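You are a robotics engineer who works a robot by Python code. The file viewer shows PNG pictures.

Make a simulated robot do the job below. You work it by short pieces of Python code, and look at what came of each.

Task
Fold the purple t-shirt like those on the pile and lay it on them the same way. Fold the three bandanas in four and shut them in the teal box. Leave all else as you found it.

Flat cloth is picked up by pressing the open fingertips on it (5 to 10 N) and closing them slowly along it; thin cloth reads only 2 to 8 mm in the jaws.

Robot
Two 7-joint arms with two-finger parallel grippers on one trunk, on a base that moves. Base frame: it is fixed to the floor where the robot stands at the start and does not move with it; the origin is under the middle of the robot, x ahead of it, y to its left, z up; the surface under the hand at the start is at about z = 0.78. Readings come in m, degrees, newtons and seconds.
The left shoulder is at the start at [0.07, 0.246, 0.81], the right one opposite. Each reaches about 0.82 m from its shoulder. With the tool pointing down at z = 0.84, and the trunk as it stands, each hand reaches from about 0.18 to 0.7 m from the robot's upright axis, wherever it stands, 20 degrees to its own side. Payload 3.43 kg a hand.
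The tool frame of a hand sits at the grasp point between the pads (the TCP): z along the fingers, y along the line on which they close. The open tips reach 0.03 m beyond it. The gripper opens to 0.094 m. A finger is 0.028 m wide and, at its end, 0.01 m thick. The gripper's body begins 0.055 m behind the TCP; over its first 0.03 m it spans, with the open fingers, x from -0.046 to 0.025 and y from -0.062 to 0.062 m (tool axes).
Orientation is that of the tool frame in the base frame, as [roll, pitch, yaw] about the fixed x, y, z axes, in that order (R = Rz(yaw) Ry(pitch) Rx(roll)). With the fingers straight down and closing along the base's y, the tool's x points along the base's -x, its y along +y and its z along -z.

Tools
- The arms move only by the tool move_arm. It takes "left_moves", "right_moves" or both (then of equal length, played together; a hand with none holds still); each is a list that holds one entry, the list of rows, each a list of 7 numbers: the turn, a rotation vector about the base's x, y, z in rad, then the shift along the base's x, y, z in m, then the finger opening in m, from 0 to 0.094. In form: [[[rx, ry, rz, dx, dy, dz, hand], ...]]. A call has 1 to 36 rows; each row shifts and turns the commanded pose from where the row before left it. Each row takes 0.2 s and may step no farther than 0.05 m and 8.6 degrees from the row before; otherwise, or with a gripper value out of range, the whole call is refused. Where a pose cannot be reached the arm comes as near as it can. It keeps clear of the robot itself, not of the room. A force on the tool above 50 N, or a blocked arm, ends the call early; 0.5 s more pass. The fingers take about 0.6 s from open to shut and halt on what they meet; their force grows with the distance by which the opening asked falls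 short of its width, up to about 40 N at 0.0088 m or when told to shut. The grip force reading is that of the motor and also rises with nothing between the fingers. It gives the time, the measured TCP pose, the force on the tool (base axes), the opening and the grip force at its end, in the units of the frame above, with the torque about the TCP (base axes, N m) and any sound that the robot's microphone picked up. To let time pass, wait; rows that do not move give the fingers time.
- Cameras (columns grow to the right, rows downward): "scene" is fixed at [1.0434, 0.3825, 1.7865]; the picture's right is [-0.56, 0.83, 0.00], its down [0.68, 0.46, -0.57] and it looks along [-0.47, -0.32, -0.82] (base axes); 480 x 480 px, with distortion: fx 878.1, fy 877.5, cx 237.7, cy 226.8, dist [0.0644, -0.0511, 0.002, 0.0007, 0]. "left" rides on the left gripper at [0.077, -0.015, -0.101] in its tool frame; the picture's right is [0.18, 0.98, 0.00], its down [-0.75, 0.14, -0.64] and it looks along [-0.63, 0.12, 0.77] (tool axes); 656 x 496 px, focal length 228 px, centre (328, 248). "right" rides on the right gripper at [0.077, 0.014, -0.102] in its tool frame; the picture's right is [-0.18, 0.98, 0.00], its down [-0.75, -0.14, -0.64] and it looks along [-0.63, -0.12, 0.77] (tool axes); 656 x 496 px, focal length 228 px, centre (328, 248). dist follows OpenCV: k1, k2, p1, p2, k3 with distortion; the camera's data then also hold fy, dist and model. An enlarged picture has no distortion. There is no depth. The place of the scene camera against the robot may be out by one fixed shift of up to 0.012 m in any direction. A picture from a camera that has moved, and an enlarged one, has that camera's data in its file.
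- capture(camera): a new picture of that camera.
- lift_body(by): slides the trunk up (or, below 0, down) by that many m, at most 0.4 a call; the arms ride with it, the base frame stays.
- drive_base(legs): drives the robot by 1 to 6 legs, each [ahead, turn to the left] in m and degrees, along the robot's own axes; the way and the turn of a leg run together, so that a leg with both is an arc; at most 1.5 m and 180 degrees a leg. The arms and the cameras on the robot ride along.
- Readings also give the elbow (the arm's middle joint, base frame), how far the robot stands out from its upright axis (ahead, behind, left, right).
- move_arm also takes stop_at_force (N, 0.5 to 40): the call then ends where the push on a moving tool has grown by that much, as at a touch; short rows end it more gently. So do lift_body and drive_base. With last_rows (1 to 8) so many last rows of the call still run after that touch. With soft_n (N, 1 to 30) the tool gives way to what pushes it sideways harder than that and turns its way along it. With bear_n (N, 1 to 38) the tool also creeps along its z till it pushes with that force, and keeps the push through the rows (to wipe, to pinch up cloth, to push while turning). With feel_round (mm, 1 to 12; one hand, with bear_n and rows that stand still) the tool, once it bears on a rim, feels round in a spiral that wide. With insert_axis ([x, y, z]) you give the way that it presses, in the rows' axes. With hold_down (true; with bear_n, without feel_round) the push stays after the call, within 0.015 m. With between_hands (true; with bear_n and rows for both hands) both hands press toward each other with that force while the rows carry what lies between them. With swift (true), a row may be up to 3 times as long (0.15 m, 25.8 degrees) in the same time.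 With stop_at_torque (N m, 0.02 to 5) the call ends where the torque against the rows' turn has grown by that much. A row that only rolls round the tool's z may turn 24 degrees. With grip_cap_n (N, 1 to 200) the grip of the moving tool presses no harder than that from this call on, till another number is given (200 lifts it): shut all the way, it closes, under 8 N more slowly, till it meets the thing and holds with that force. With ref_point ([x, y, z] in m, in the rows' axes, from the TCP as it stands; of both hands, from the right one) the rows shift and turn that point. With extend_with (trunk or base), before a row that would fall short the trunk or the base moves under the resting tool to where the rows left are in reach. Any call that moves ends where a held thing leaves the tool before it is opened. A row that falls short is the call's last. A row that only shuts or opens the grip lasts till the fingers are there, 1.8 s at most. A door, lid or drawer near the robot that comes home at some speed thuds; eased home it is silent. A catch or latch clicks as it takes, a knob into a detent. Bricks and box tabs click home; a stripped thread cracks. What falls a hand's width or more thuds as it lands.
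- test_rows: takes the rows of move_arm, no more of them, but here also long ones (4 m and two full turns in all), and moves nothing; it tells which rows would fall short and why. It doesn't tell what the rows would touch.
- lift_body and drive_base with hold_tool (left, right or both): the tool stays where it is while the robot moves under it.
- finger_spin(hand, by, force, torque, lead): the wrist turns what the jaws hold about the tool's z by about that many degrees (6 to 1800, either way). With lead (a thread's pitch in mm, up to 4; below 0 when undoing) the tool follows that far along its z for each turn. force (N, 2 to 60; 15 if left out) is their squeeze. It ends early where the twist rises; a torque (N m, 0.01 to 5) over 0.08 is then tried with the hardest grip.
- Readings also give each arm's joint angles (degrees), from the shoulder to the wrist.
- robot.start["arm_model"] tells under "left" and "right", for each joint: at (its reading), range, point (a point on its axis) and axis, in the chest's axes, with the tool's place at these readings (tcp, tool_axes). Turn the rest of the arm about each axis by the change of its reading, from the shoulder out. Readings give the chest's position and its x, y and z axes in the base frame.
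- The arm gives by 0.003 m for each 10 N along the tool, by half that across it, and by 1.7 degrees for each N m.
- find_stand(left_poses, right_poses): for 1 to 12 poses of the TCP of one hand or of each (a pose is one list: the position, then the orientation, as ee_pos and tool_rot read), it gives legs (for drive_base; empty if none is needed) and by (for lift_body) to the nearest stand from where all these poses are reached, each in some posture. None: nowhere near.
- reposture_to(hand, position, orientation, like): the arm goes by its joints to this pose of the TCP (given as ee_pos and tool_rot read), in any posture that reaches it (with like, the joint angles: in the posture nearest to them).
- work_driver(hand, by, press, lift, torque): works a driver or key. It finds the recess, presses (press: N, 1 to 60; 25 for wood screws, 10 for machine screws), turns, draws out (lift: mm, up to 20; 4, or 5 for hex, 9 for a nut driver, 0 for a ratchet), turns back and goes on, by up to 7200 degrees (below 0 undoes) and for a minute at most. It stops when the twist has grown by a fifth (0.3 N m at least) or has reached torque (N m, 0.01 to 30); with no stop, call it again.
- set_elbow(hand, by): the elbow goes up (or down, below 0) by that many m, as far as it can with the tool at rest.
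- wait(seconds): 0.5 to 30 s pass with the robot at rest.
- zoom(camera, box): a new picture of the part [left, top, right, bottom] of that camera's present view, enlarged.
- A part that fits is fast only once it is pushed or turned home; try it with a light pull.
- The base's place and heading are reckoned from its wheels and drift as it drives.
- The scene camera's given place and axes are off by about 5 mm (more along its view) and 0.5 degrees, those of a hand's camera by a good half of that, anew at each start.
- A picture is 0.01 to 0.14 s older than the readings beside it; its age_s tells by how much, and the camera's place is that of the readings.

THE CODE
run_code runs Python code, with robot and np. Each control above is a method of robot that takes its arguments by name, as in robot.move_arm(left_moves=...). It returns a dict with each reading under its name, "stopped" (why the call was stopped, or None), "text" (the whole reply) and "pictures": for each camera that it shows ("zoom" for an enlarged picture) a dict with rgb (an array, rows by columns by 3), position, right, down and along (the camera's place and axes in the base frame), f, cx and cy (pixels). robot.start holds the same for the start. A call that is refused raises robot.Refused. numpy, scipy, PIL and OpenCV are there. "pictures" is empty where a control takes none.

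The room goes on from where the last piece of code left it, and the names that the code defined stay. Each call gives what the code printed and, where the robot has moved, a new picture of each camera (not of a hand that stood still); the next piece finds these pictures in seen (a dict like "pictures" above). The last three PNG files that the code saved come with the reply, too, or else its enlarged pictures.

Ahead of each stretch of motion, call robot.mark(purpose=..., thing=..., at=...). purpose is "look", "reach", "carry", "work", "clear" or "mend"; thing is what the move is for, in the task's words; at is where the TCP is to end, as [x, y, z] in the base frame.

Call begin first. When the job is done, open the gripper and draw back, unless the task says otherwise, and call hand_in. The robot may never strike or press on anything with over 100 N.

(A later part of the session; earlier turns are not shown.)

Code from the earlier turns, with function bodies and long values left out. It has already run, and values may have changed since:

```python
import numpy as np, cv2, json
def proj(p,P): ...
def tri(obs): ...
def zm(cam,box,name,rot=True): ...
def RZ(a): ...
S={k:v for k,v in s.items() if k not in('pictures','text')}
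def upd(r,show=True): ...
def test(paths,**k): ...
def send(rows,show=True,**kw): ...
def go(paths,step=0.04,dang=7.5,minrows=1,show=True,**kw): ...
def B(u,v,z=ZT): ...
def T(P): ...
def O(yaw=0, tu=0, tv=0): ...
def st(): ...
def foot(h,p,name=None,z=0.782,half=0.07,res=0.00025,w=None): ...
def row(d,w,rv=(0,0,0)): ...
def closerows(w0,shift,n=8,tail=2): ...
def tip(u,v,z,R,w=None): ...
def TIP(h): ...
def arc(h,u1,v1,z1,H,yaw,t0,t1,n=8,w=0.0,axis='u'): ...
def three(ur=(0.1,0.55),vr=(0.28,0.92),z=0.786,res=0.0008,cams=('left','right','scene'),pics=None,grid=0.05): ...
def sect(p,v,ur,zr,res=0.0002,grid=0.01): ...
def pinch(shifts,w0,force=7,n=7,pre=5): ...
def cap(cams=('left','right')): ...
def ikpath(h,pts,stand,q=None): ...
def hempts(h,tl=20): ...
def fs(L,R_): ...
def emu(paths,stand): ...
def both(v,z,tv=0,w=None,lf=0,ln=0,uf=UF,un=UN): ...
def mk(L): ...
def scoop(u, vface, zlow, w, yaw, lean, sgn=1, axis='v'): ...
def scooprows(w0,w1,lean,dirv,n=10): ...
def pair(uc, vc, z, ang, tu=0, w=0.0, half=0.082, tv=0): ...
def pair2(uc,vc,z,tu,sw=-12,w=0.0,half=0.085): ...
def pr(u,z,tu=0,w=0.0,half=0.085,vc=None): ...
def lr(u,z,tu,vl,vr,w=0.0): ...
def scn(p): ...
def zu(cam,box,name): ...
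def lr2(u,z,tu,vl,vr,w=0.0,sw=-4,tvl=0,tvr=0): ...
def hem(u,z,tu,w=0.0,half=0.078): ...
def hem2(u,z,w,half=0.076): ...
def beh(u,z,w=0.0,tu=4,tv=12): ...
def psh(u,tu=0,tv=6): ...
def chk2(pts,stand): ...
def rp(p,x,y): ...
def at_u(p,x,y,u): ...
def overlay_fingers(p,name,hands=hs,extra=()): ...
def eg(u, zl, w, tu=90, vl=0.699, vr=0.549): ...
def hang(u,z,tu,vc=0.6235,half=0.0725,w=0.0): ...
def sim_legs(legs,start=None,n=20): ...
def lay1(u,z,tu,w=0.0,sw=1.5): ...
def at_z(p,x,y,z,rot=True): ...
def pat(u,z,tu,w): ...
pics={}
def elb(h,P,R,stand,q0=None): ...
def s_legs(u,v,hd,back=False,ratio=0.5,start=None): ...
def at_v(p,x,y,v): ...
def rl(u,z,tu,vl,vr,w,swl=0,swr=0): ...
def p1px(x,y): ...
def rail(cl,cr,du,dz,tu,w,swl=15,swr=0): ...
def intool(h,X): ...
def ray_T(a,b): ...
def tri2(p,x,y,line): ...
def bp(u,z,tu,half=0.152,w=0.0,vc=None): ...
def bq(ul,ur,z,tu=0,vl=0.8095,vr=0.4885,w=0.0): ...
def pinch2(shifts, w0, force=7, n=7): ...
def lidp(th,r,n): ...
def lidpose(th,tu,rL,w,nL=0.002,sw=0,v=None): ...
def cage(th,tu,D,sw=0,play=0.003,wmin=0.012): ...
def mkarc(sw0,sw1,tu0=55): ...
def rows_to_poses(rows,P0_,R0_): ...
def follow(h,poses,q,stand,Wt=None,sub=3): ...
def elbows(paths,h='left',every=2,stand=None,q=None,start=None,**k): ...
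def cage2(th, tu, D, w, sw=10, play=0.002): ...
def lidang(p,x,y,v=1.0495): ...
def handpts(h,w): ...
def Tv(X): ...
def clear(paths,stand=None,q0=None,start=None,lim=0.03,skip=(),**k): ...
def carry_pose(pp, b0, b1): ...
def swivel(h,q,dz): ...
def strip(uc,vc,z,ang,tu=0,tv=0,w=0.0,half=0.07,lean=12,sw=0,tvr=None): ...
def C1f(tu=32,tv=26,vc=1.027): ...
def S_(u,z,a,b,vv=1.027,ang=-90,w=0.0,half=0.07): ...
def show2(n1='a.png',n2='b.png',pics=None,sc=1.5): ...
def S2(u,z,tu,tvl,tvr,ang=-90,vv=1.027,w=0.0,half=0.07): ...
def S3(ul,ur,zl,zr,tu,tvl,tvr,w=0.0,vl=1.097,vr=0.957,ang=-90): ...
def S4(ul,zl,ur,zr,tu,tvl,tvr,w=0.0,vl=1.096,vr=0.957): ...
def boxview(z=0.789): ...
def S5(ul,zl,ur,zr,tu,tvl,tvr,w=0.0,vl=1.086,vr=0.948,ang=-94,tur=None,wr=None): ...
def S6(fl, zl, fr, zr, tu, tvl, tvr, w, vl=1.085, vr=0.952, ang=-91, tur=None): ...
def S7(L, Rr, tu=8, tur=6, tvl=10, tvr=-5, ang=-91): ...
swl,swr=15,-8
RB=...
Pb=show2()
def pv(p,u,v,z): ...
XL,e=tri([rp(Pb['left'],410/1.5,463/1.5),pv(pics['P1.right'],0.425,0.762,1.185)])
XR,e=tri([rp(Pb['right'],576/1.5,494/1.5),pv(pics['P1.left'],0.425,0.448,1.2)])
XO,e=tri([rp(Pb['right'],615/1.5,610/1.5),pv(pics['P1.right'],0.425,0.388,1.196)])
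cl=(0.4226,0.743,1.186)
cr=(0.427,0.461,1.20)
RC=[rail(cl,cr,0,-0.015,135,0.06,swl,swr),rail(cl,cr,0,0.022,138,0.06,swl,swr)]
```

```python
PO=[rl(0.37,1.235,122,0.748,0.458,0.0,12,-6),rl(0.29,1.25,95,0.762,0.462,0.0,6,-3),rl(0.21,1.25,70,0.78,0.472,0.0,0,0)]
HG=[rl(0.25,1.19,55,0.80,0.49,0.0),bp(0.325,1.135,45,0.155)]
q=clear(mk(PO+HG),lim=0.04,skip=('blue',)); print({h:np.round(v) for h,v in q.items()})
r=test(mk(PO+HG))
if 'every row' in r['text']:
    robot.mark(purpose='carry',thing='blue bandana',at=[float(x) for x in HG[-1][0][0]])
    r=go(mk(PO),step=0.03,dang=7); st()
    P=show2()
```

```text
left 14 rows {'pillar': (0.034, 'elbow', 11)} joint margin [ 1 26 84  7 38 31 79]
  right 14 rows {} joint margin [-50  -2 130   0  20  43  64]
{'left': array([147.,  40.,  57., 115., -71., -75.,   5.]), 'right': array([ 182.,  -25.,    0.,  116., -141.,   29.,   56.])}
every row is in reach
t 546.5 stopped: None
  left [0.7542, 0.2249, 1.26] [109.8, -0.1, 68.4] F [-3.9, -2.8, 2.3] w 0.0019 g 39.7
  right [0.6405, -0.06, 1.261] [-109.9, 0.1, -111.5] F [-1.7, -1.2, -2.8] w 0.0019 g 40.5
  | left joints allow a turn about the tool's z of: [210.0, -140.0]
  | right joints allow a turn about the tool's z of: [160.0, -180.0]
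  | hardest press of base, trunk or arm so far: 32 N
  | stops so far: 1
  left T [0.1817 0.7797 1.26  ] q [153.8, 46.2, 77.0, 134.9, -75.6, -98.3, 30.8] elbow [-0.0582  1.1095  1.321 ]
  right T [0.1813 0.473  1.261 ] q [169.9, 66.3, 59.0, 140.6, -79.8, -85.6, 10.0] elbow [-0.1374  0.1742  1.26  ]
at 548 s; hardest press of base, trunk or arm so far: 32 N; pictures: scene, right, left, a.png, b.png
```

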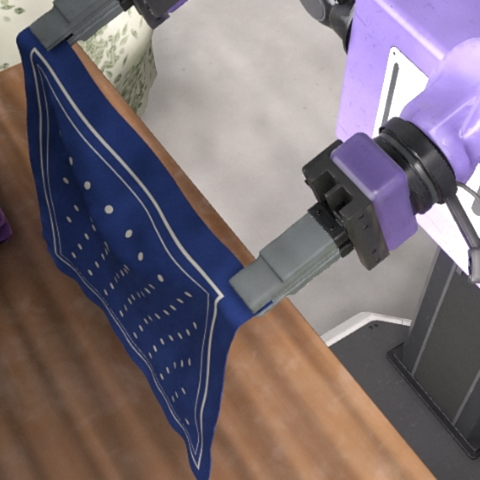

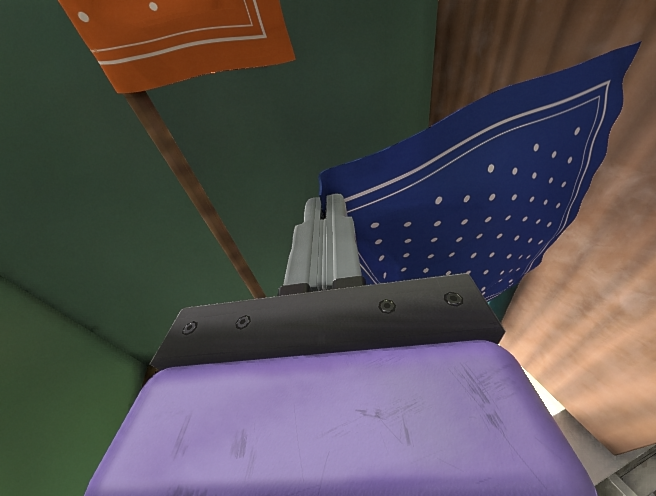

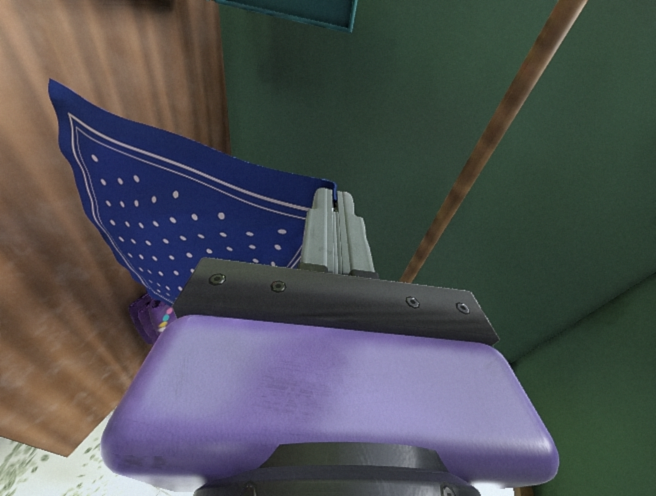

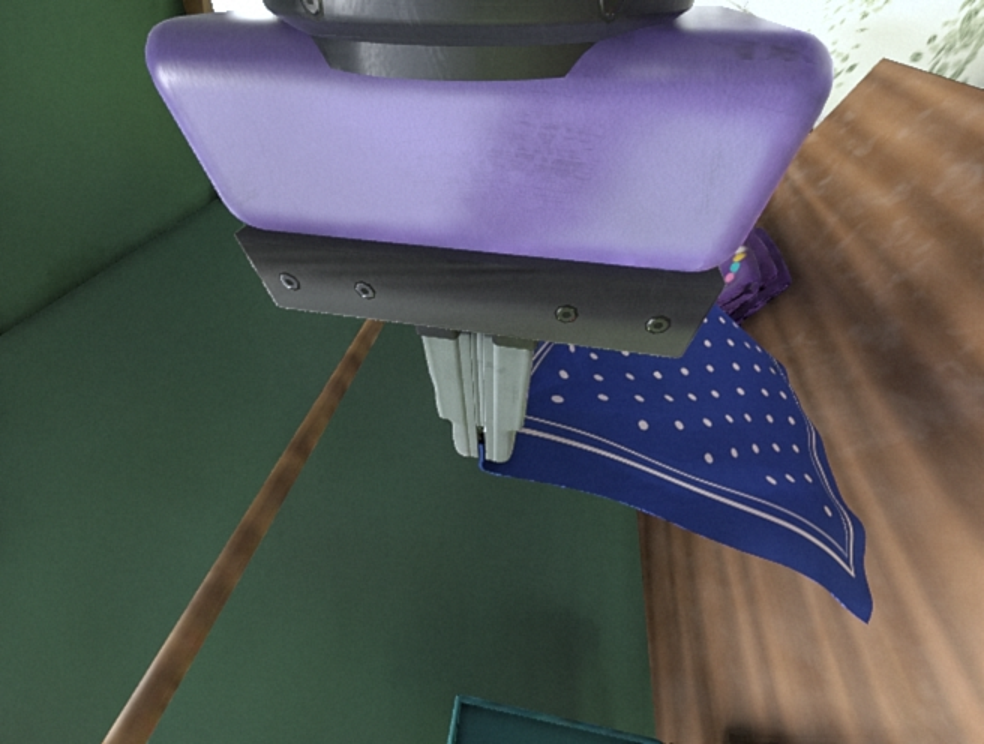

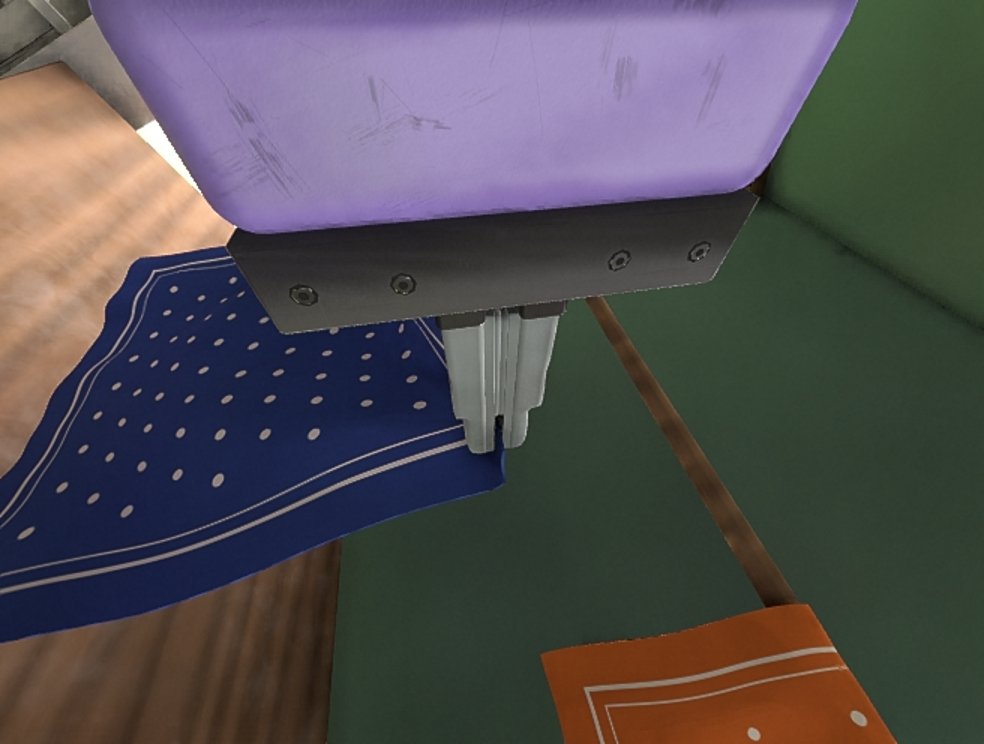

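```python
VC=0.635; hf=0.156
HG=[bp(0.28,1.18,55,hf),bp(0.338,1.122,45,hf)]
LY=[bp(0.33,1.107,42,hf),bp(0.295,1.098,37,hf),bp(0.255,1.086,31,hf),bp(0.205,1.064,22,hf),bp(0.158,1.033,13,hf),bp(0.115,0.99,5,hf)]
BK=[bp(0.14,0.937,0,hf),bp(0.20,0.885,0,hf),bp(0.25,0.835,0,hf),bp(0.275,0.80,0,hf)]
for h in('left','right'): o=elbows(mk(HG+LY+BK),h)
q=clear(mk(HG+LY+BK),lim=0.06,skip=('blue',)); print({h:np.round(v) for h,v in q.items()})
r=test(mk(HG+LY+BK)); print(S['chest position'])
```

```text
left elbow v max 1.111 at [-0.042  1.111  1.308] u max 0.099 | j5 -78.0 -40.0 j2 31.0 j4 134.0 j7 -8.0 26.0 end [0.099 1.043 1.155]
right elbow v max 0.276 at [0.069 0.276 1.19 ] u max 0.069 | j5 -80.0 -39.0 j2 35.0 j4 137.0 j7 -21.0 9.0 end [0.069 0.276 1.19 ]
  left 18 rows {'pillar': (0.024, 'elbow', 10)} joint margin [ 21  54  72  10  86  69 146]
  right 18 rows {} joint margin [  5  58  90   7  84  74 151]
{'left': array([100.,  31.,  61.,  95., -61., -77.,  -8.]), 'right': array([110.,  35.,  47.,  96., -56., -68., -21.])}
every row is in reach
[0.3257, 0.2849, 1.1252]
at 552 s; hardest press of base, trunk or arm so far: 32 N; pictures: scene
```

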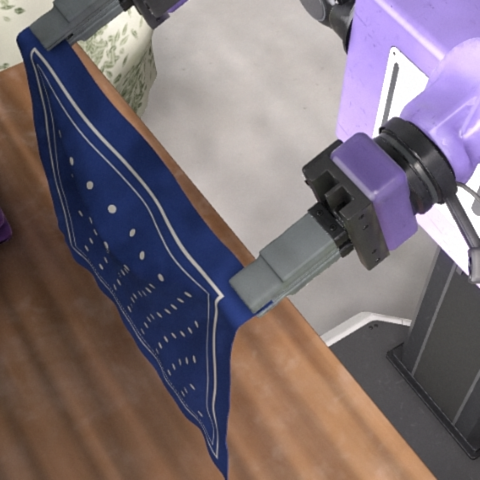

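```python
VC=0.62
HG=[bp(0.28,1.18,55,hf),bp(0.338,1.122,45,hf)]
r=go(mk(HG),step=0.025,dang=6); st()
P=show2(pics=cap(('left','right','scene')))
```

```text
t 554.0 stopped: None
  left [0.8778, 0.1712, 1.1435] [135.2, 0.0, 68.3] F [-2.5, -0.8, 0.9] w 0.0019 g 39.6
  right [0.7623, -0.119, 1.1426] [-134.8, -0.1, -111.8] F [-1.7, -0.5, -2.8] w 0.0019 g 39.9
  | left joints allow a turn about the tool's z of: [180.0, -190.0]
  | right joints allow a turn about the tool's z of: [180.0, -160.0]
  | hardest press of base, trunk or arm so far: 32 N
  | stops so far: 1
  left T [0.3164 0.7754 1.1435] q [131.0, 37.9, 71.1, 110.4, -76.0, -85.3, 10.1] elbow [0.0299 1.0746 1.28  ]
  right T [0.3162 0.4631 1.1426] q [137.8, 53.7, 62.1, 115.2, -78.0, -77.5, -5.7] elbow [-0.0365  0.21    1.259 ]
at 556 s; hardest press of base, trunk or arm so far: 32 N; pictures: scene, right, left, a.png, b.png
```

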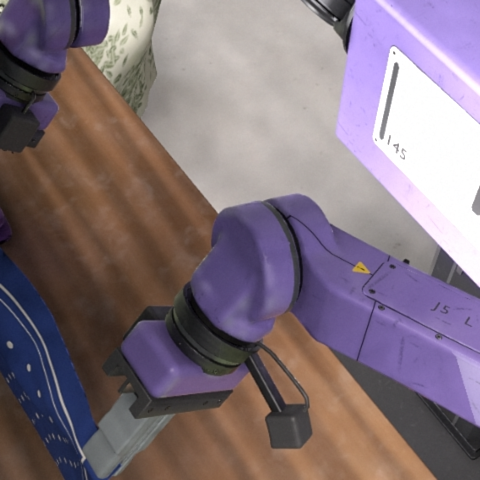

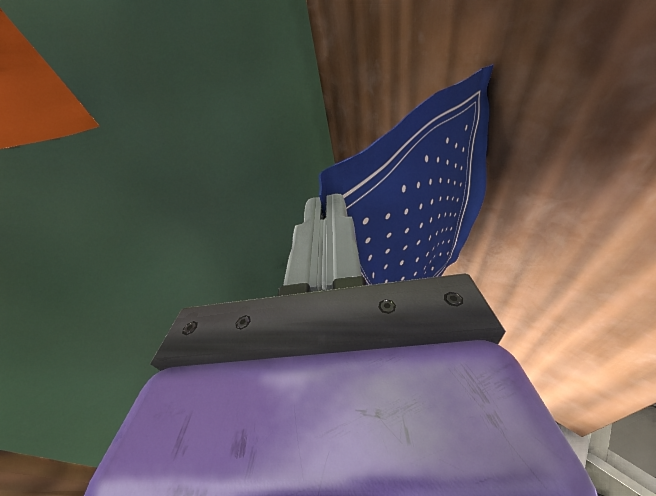

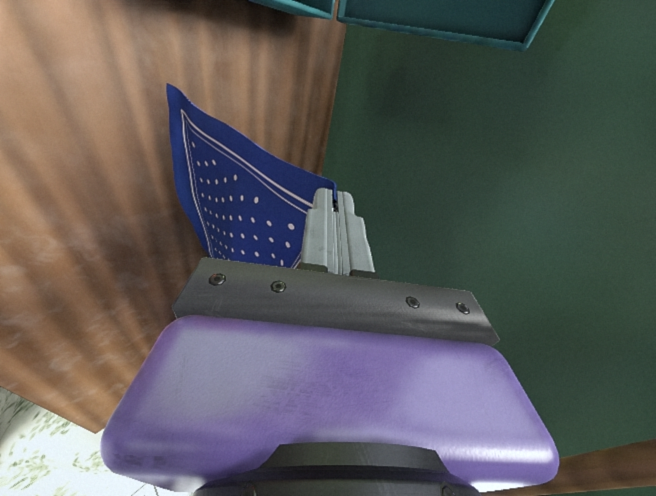

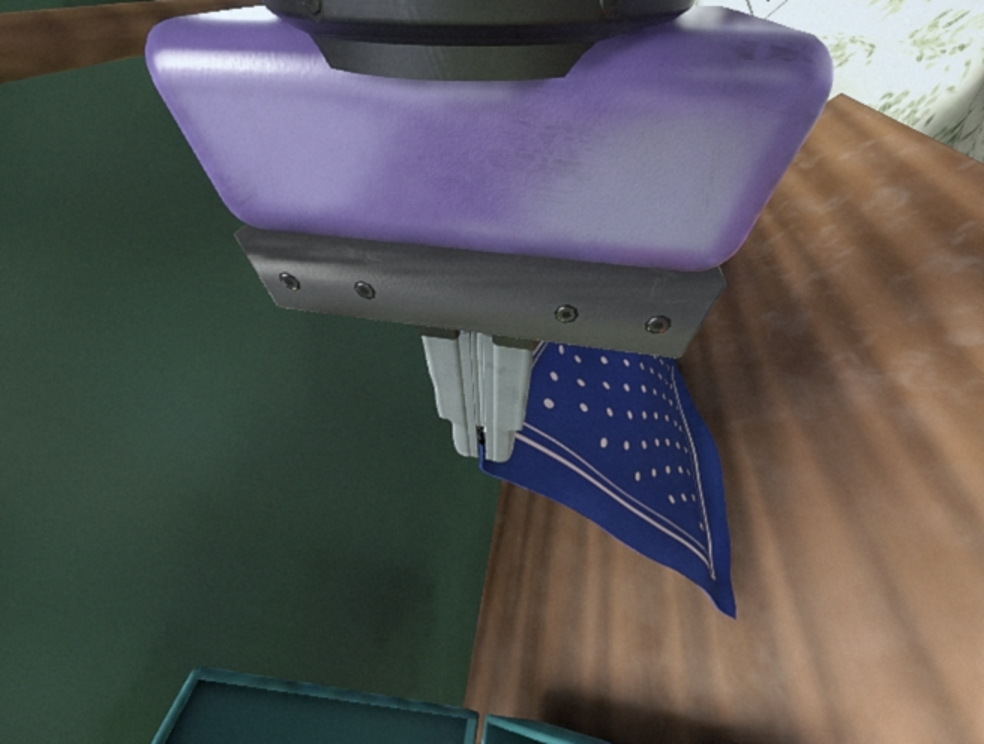

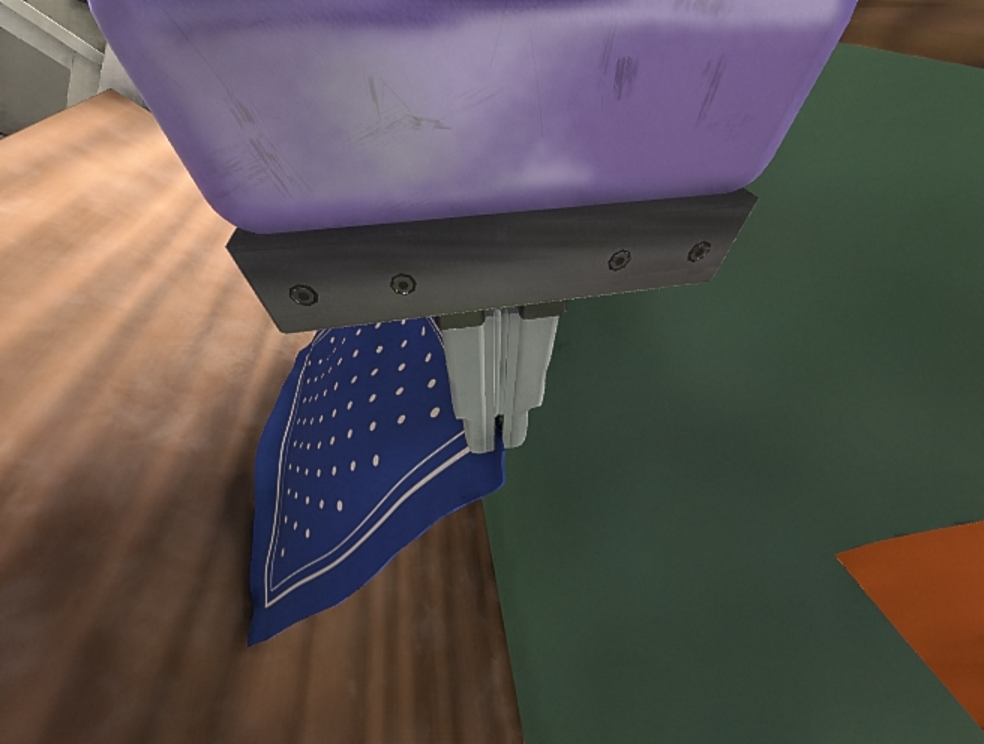

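```python
LY=[bp(0.328,1.106,42,hf),bp(0.293,1.097,37,hf),bp(0.253,1.085,31,hf),bp(0.205,1.064,22,hf),bp(0.158,1.033,13,hf),bp(0.115,0.99,5,hf)]
q=clear(mk(LY),lim=0.06,skip=('blue',))
robot.mark(purpose='work',thing='blue bandana',at=[float(x) for x in bp(0.275,0.80,0,hf)[0][0]])
r=go(mk(LY),step=0.02,dang=6); st()
def tview(z=0.782,ur=(0.05,0.42),vr=(0.38,0.86),res=0.0007):
    P=cap(('left','right','scene')); P['scene']=scn(P['scene'])
    three(ur,vr,z,res,('left','right','scene'),P); return P
P=tview()
```

```text
left 7 rows {'pillar': (0.038, 'elbow', 6)} joint margin [ 34  63  76  11  94  70 153]
  right 7 rows {} joint margin [ 24  78  86   6  92  66 167]
t 559.4 stopped: None
  left [0.6885, 0.2469, 1.0193] [175.1, 0.1, 68.2] F [-0.5, -0.6, 0.5] w 0.0019 g 40.2
  right [0.5738, -0.043, 1.0199] [-175.3, -0.1, -111.8] F [-0.4, -0.3, -0.4] w 0.0019 g 40.4
  | left joints allow a turn about the tool's z of: [240.0, -190.0]
  | right joints allow a turn about the tool's z of: [180.0, -190.0]
  | hardest press of base, trunk or arm so far: 32 N
  | stops so far: 1
  left T [0.1126 0.7759 1.0193] q [132.3, 42.9, 67.3, 132.0, -40.1, -90.6, 18.4] elbow [0.017  1.0963 1.271 ]
  right T [0.113  0.4641 1.0199] q [145.8, 63.6, 50.9, 137.4, -40.3, -97.2, 3.5] elbow [-0.0769  0.1789  1.238 ]
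at 560 s; hardest press of base, trunk or arm so far: 32 N; pictures: scene, right, left, o1.png, o2.png, o3.png
```

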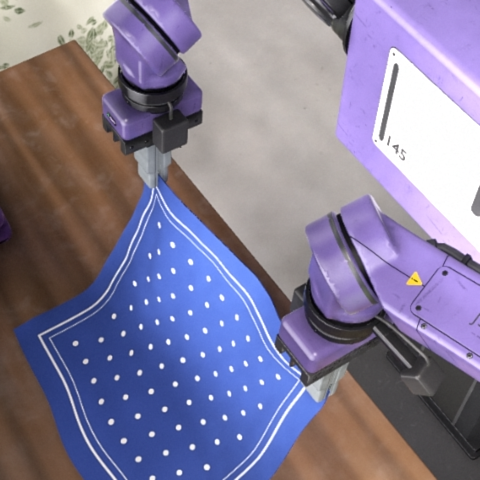

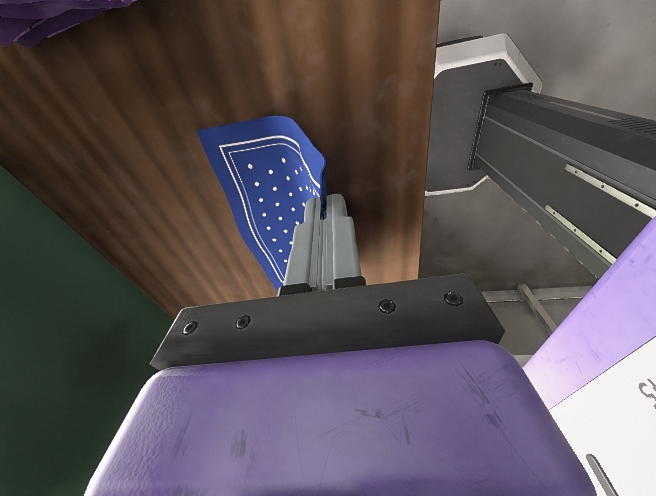

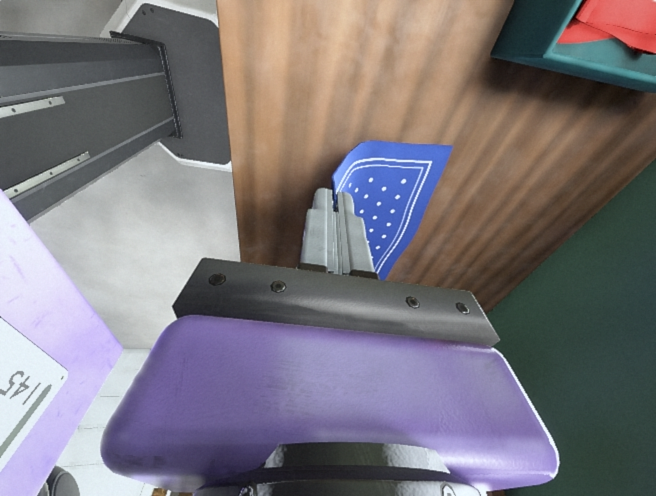

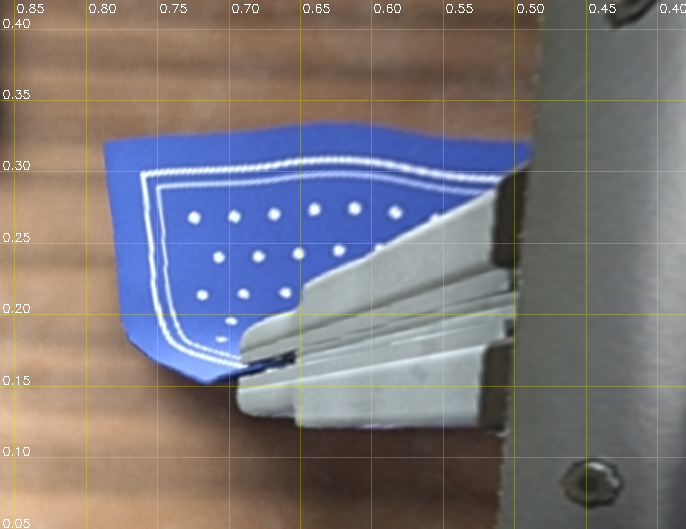

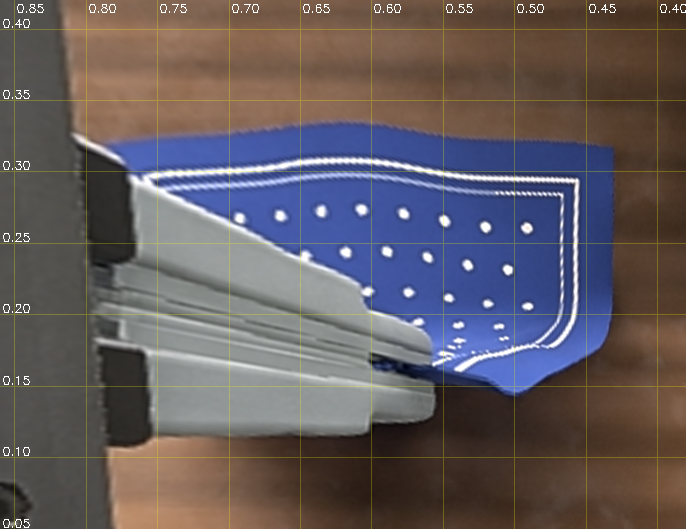

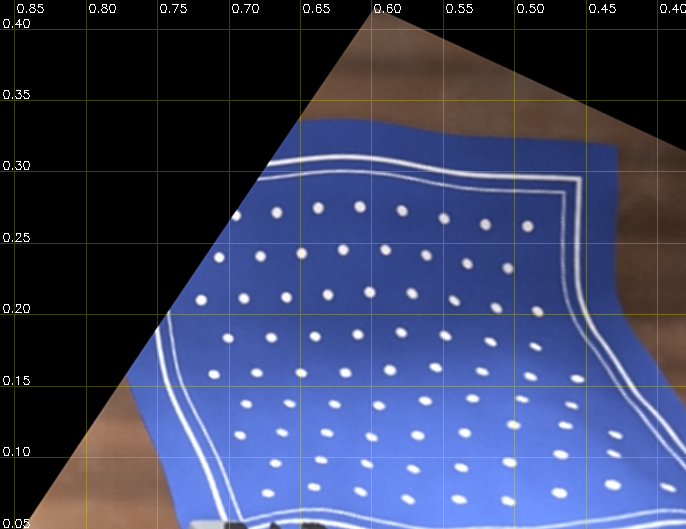

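```python
def bq2(ul,ur,z,tu,w=0.0,vl=0.771,vr=0.454): return bq(ul,ur,z,tu,vl,vr,w)
BK=[bq2(0.125,0.125,0.945,0,vl=0.774,vr=0.46),bq2(0.17,0.17,0.90,-6,vl=0.772,vr=0.456),bq2(0.225,0.225,0.858,-14),bq2(0.27,0.27,0.822,-22)]
BE=[bq2(0.30,0.30,0.797,-25)]
q=clear(mk(BK+BE),lim=0.06,skip=('blue',))
r=test(mk(BK+BE))
if 'every row' in r['text']:
    r=go(mk(BK),step=0.022,dang=6,show=False); st()
    P=tview()
```

```text
left 8 rows {'pillar': (0.044, 'elbow', 0), 'boxF': (0.054, 'cam', 7), 'boxR': (0.048, 'cam', 7)} joint margin [ 43  34  82  14 119  56 152]
  right 8 rows {} joint margin [ 30  44  94   9 118  59 139]
every row is in reach
  left T [0.2804 0.7713 0.8505] q [96.3, 18.5, 62.2, 69.7, -27.3, -100.8, -15.2] elbow [0.1196 0.9843 1.143 ]
  right T [0.2809 0.4542 0.8502] q [102.4, 29.8, 52.5, 74.2, -26.5, -98.8, -28.5] elbow [0.0863 0.3018 1.164 ]
at 563 s; hardest press of base, trunk or arm so far: 32 N; pictures: scene, right, left, o1.png, o2.png, o3.png
```

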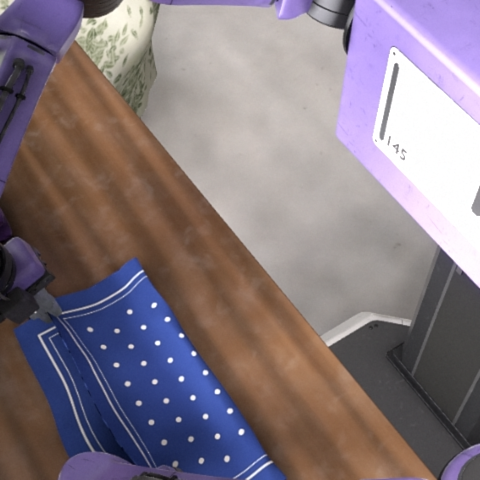

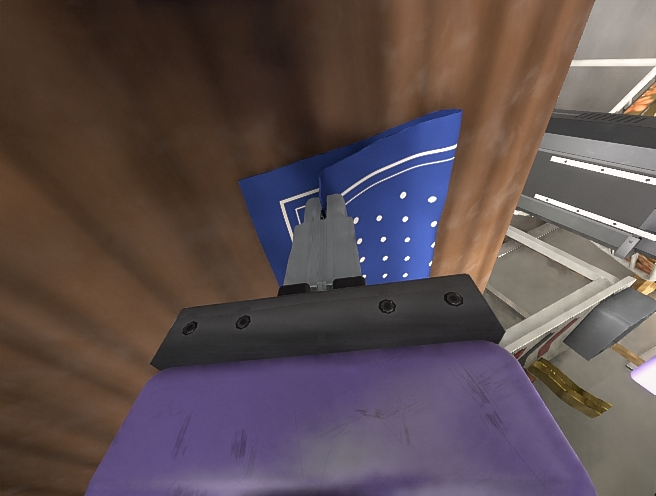

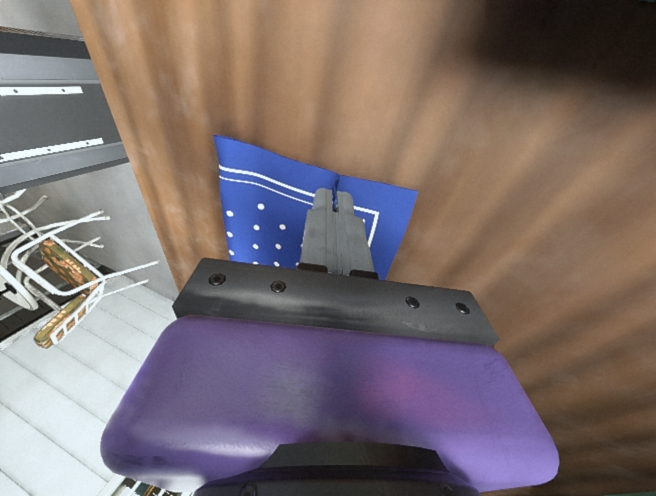

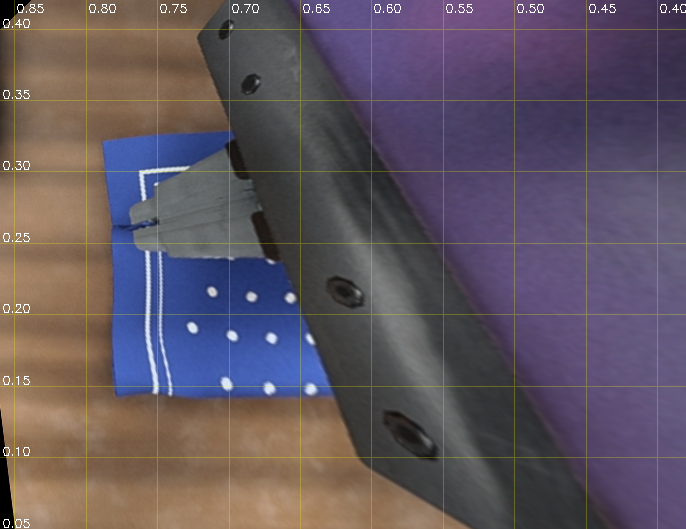

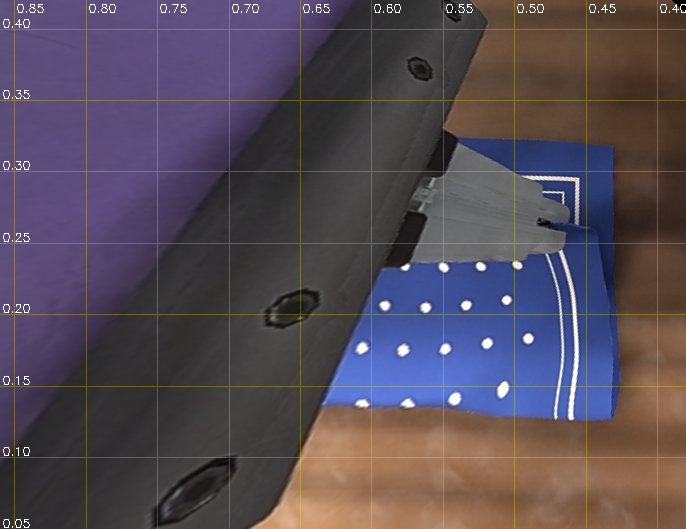

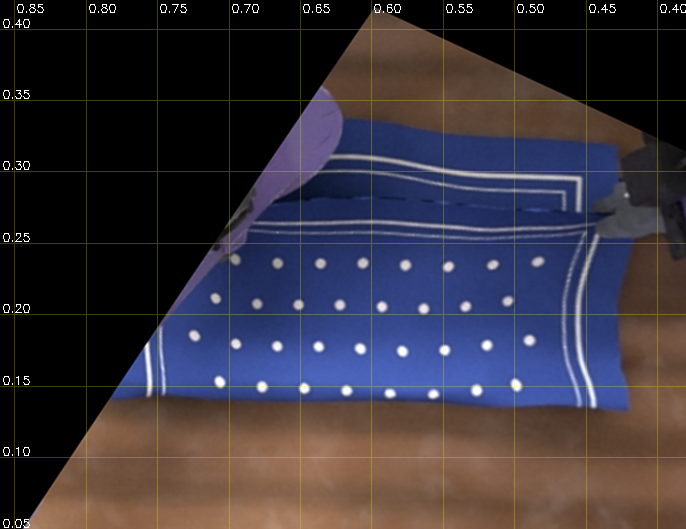

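```python
BE=[bq2(0.285,0.283,0.805,-25),bq2(0.293,0.291,0.795,-25)]
RL=[bq2(0.297,0.295,0.795,-25,0.014),bq2(0.315,0.313,0.795,-24,0.016),bq2(0.335,0.333,0.80,-20,0.018),bq2(0.335,0.333,0.85,-10,0.03)]
r=test(mk(BE+RL))
if 'every row' in r['text']:
    r=go(mk(BE),step=0.012,dang=6,show=False)
    robot.mark(purpose='clear',thing='blue bandana',at=[float(x) for x in RL[-1][0][0]])
    r=go(mk(RL[:1]),minrows=2,show=False)
    r=go(mk(RL[1:]),step=0.014,dang=6,show=False); st()
    P=tview()
```

```text
every row is in reach
  left T [0.3413 0.7713 0.8795] q [99.5, 16.0, 62.4, 63.8, -34.3, -95.2, -19.6] elbow [0.1203 0.9717 1.159 ]
  right T [0.3389 0.4543 0.8798] q [105.0, 27.6, 53.5, 69.1, -32.6, -92.5, -32.5] elbow [0.0885 0.3124 1.177 ]
at 567 s; hardest press of base, trunk or arm so far: 32 N; pictures: scene, right, left, o1.png, o2.png, o3.png
```

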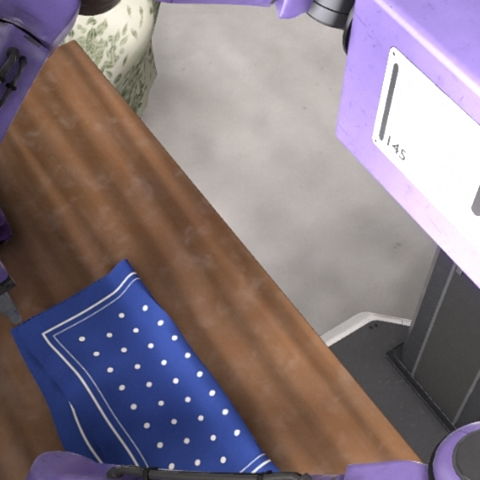

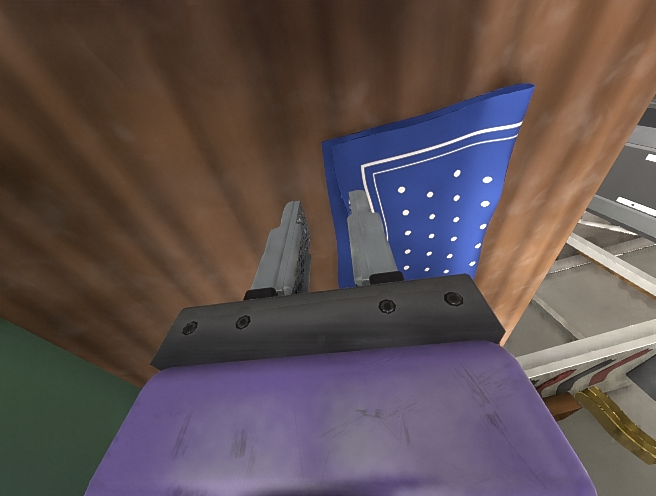

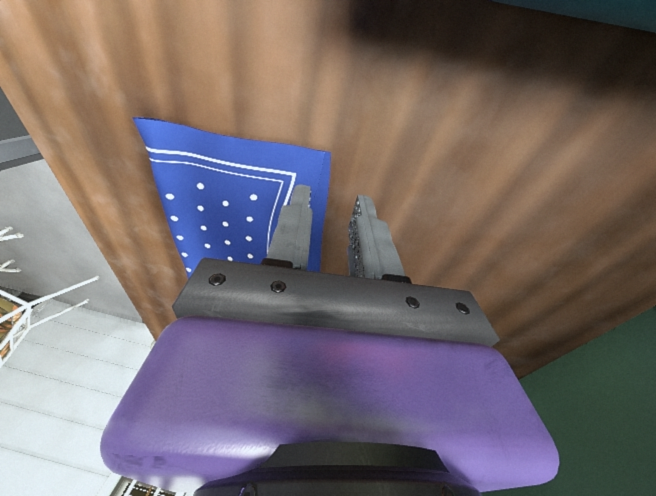

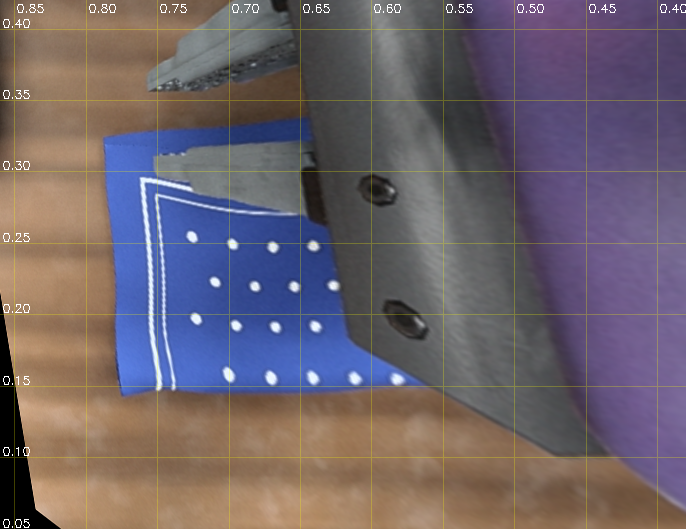

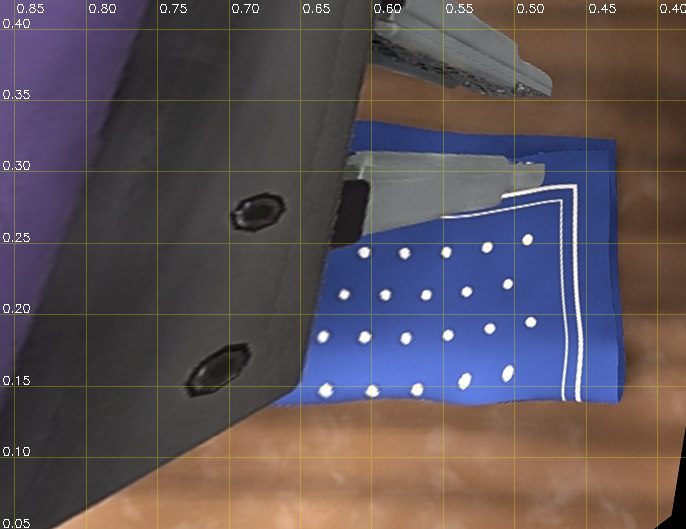

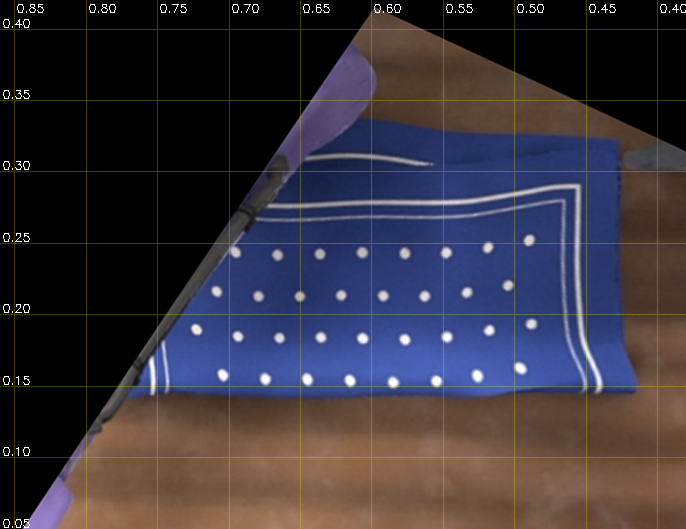

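```python
RLm=O(0,0); RRm=O(180,-12)
AP=[(tip(0.26,0.72,0.875,O(-50,-3),0.034),tip(0.325,0.50,0.875,RZ(-45)*O(180,-8),0.034)),
    (tip(0.165,0.615,0.85,O(-5,0),0.034),tip(0.303,0.595,0.85,RZ(-5)*O(180,-12),0.034)),
    (tip(0.152,0.602,0.815,RLm,0.034),tip(0.299,0.607,0.815,RRm,0.034))]
DN=[(tip(0.152,0.602,0.786,RLm,0.034),tip(0.299,0.607,0.787,RRm,0.034))]
q=clear(mk(AP+DN),lim=0.06,skip=('blue',)); print({h:np.round(v) for h,v in q.items()})
r=test(mk(AP+DN))
```

```text
left 14 rows {} joint margin [ 44   9  86  45 125  72  80]
  right 14 rows {'orange': (0.054, 'wrist', 2)} joint margin [ 64  36  76  63 119  64  68]
{'left': array([120., -14.,  44.,  96., -39., -48.,  92.]), 'right': array([  88.,   13.,   71.,   65.,  -45.,  -95., -104.])}
every row is in reach
at 567 s; hardest press of base, trunk or arm so far: 32 N; pictures: scene
```

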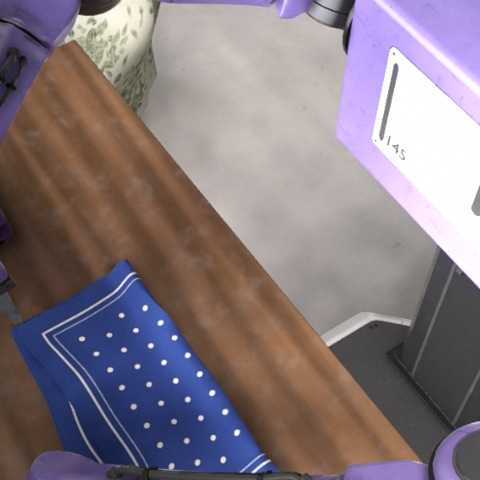

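```python
robot.mark(purpose='reach',thing='blue bandana',at=[float(x) for x in DN[-1][0][0]])
r=go(mk(AP),step=0.035,dang=7.5); st()
P=cap()
foot('left',P['left'],'a.png',half=0.08); foot('right',P['right'],'b.png',half=0.08)
```

```text
t 570.8 stopped: None
  left [0.6599, 0.0712, 0.8455] [179.6, 0.1, 158.4] F [-0.6, -0.4, -0.2] w 0.0329 g 0.0
  right [0.8056, 0.0186, 0.8446] [179.9, 11.9, -21.7] F [-0.4, 0.5, 1.6] w 0.0329 g 0.0
  | left joints allow a turn about the tool's z of: [300.0, -40.0]
  | right joints allow a turn about the tool's z of: [310.0, -80.0]
  | hardest press of base, trunk or arm so far: 32 N
  | stops so far: 1
  left T [0.1509 0.602  0.8455] q [122.6, -11.2, 47.0, 97.0, -37.0, -52.6, 93.0] elbow [0.0808 0.8409 1.26  ]
  right T [0.3057 0.607  0.8446] q [90.3, 14.4, 72.2, 66.2, -43.1, -98.5, -102.0] elbow [0.1145 0.3797 1.119 ]
at 571 s; hardest press of base, trunk or arm so far: 32 N; pictures: scene, right, left, a.png, b.png
```

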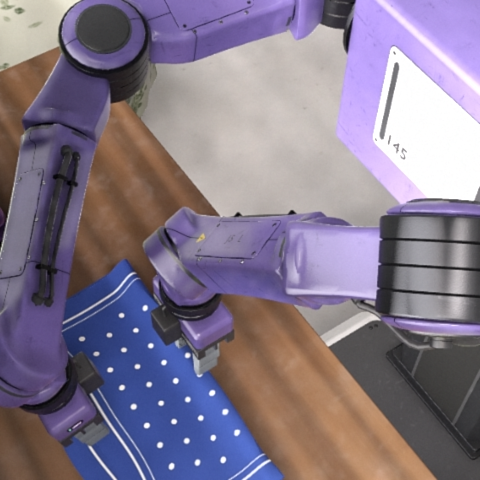

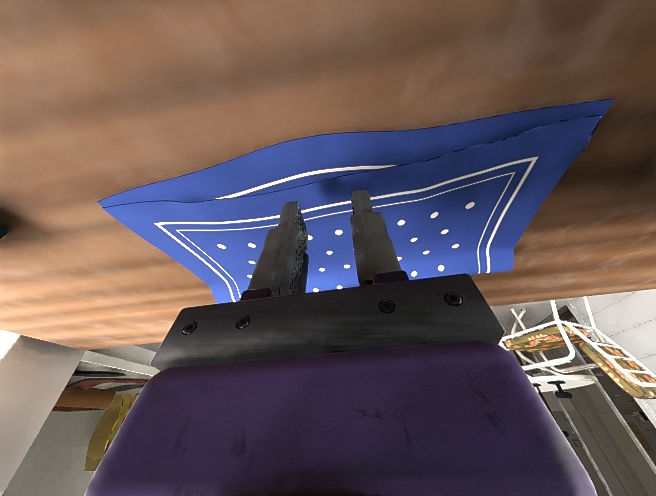

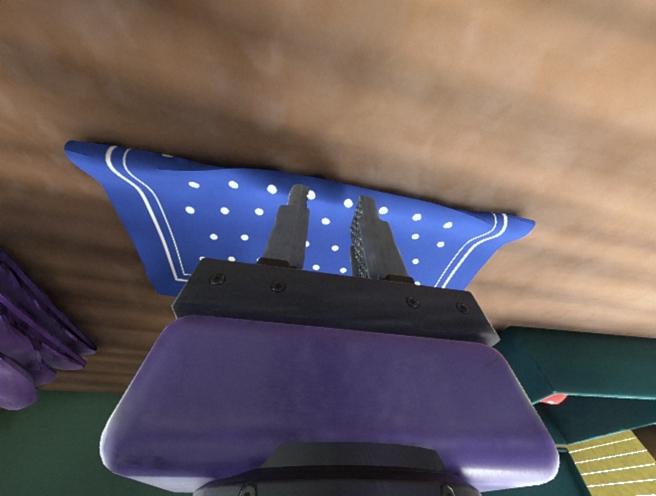

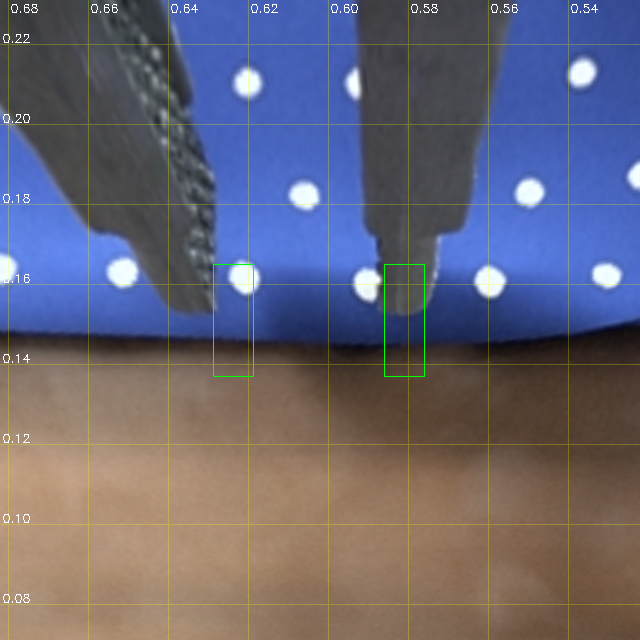

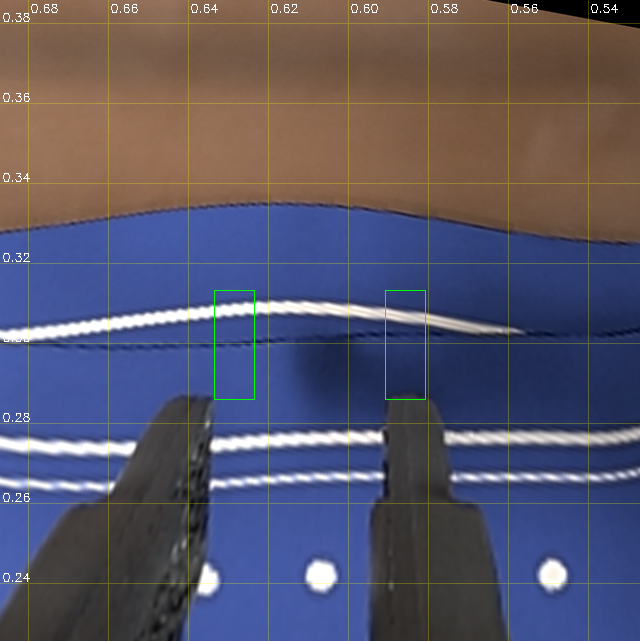

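```python
DN=[(tip(0.154,0.6055,0.786,RLm,0.034),tip(0.299,0.607,0.787,RRm,0.034))]
r=go(mk(DN),step=0.015,show=False)
r=pinch2({'left':np.zeros(3),'right':np.zeros(3)},{'left':0.034,'right':0.034},force=8,n=7)
z1=zu('left',(240,215,420,351),'a.png'); z2=zu('right',(245,215,425,351),'b.png')
```

```text
touch {'left': (array([0.1545, 0.6049, 0.7818]), [0.6, 1.5, 11.1]), 'right': (array([0.2982, 0.6068, 0.7842]), [-1.1, -0.5, 10.2])} None
t 581.0 stopped: None
  left [0.6638, 0.0719, 0.8122] [-179.6, 0.2, 158.2] F [0.3, -2.0, 8.2] w 0.0076 g 10.2
  right [0.804, 0.0193, 0.8136] [-179.7, 12.0, -21.5] F [-0.6, -0.2, 8.8] w 0.0019 g 39.7
  | left joints allow a turn about the tool's z of: [290.0, -30.0]
  | right joints allow a turn about the tool's z of: [320.0, -70.0]
  | hardest press of base, trunk or arm so far: 32 N
  | stops so far: 1
at 581 s; hardest press of base, trunk or arm so far: 32 N; pictures: scene, right, left, a.png, b.png
```

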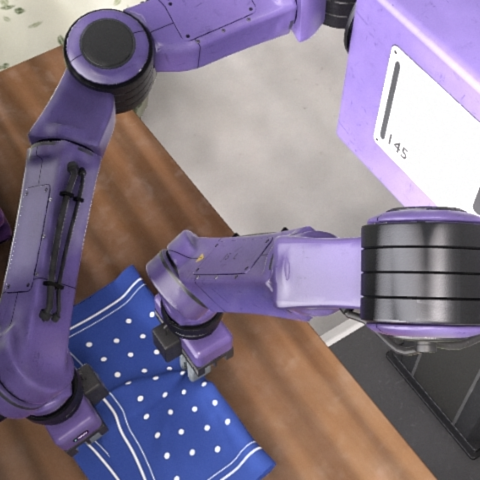

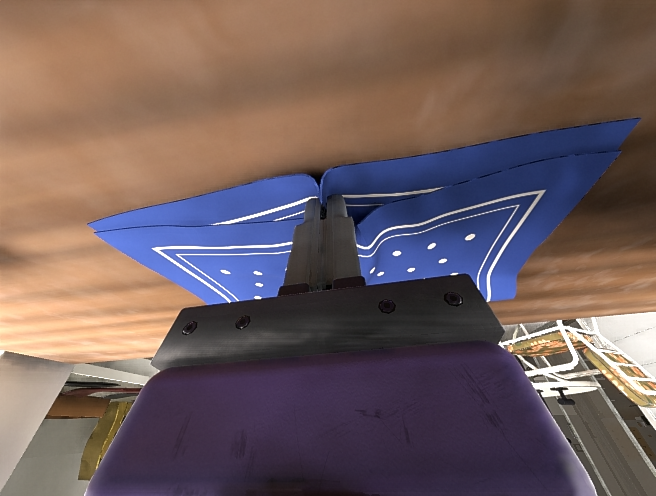

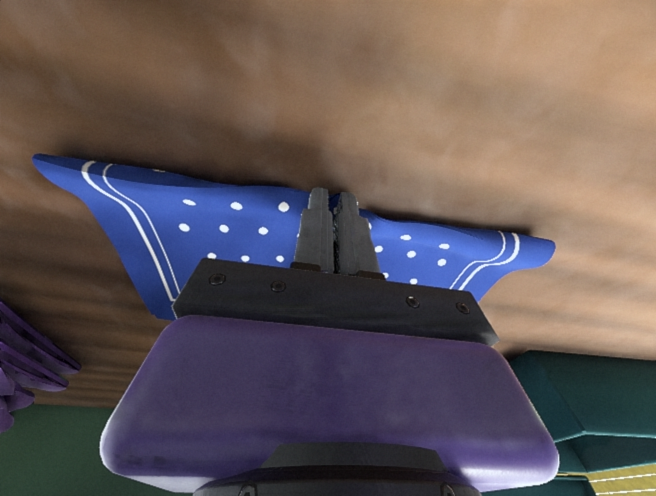

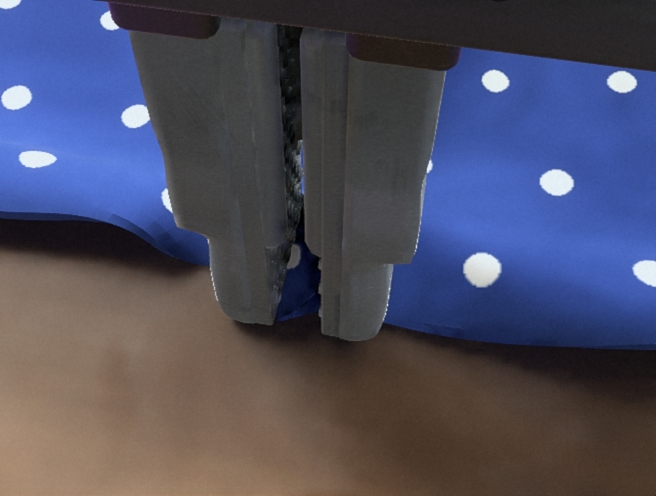

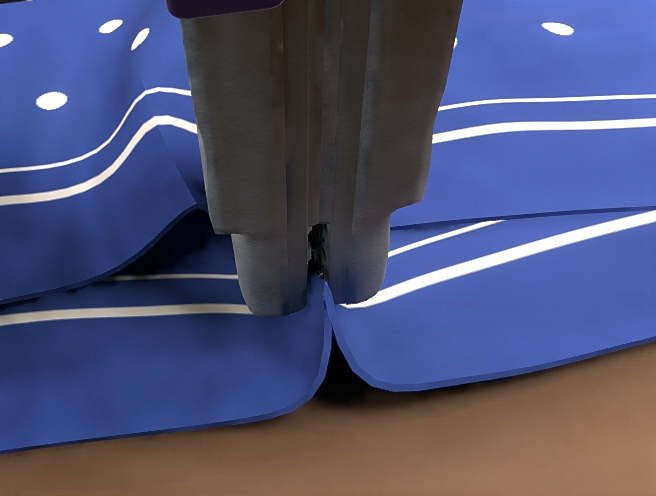

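```python
P=cap(('left','right','scene'))
foot('right',P['right'],'a.png',half=0.08)
z3=zm('scene',[30,300,270,480],'b.png')
z2=zu('right',(270,250,370,326),'c.png')
r=robot.wait(seconds=0.5); upd(r)
```

```text
t 581.5 stopped: None
  left [0.6638, 0.072, 0.8123] [-179.6, 0.2, 158.2] F [0.4, -2.2, 6.8] w 0.0076 g 10.1
  right [0.804, 0.0193, 0.8136] [-179.7, 12.0, -21.5] F [-0.7, -0.2, 9.4] w 0.0019 g 39.5
  | hardest press of base, trunk or arm so far: 32 N
  | stops so far: 1
at 582 s; hardest press of base, trunk or arm so far: 32 N; pictures: scene, a.png, b.png, c.png
```

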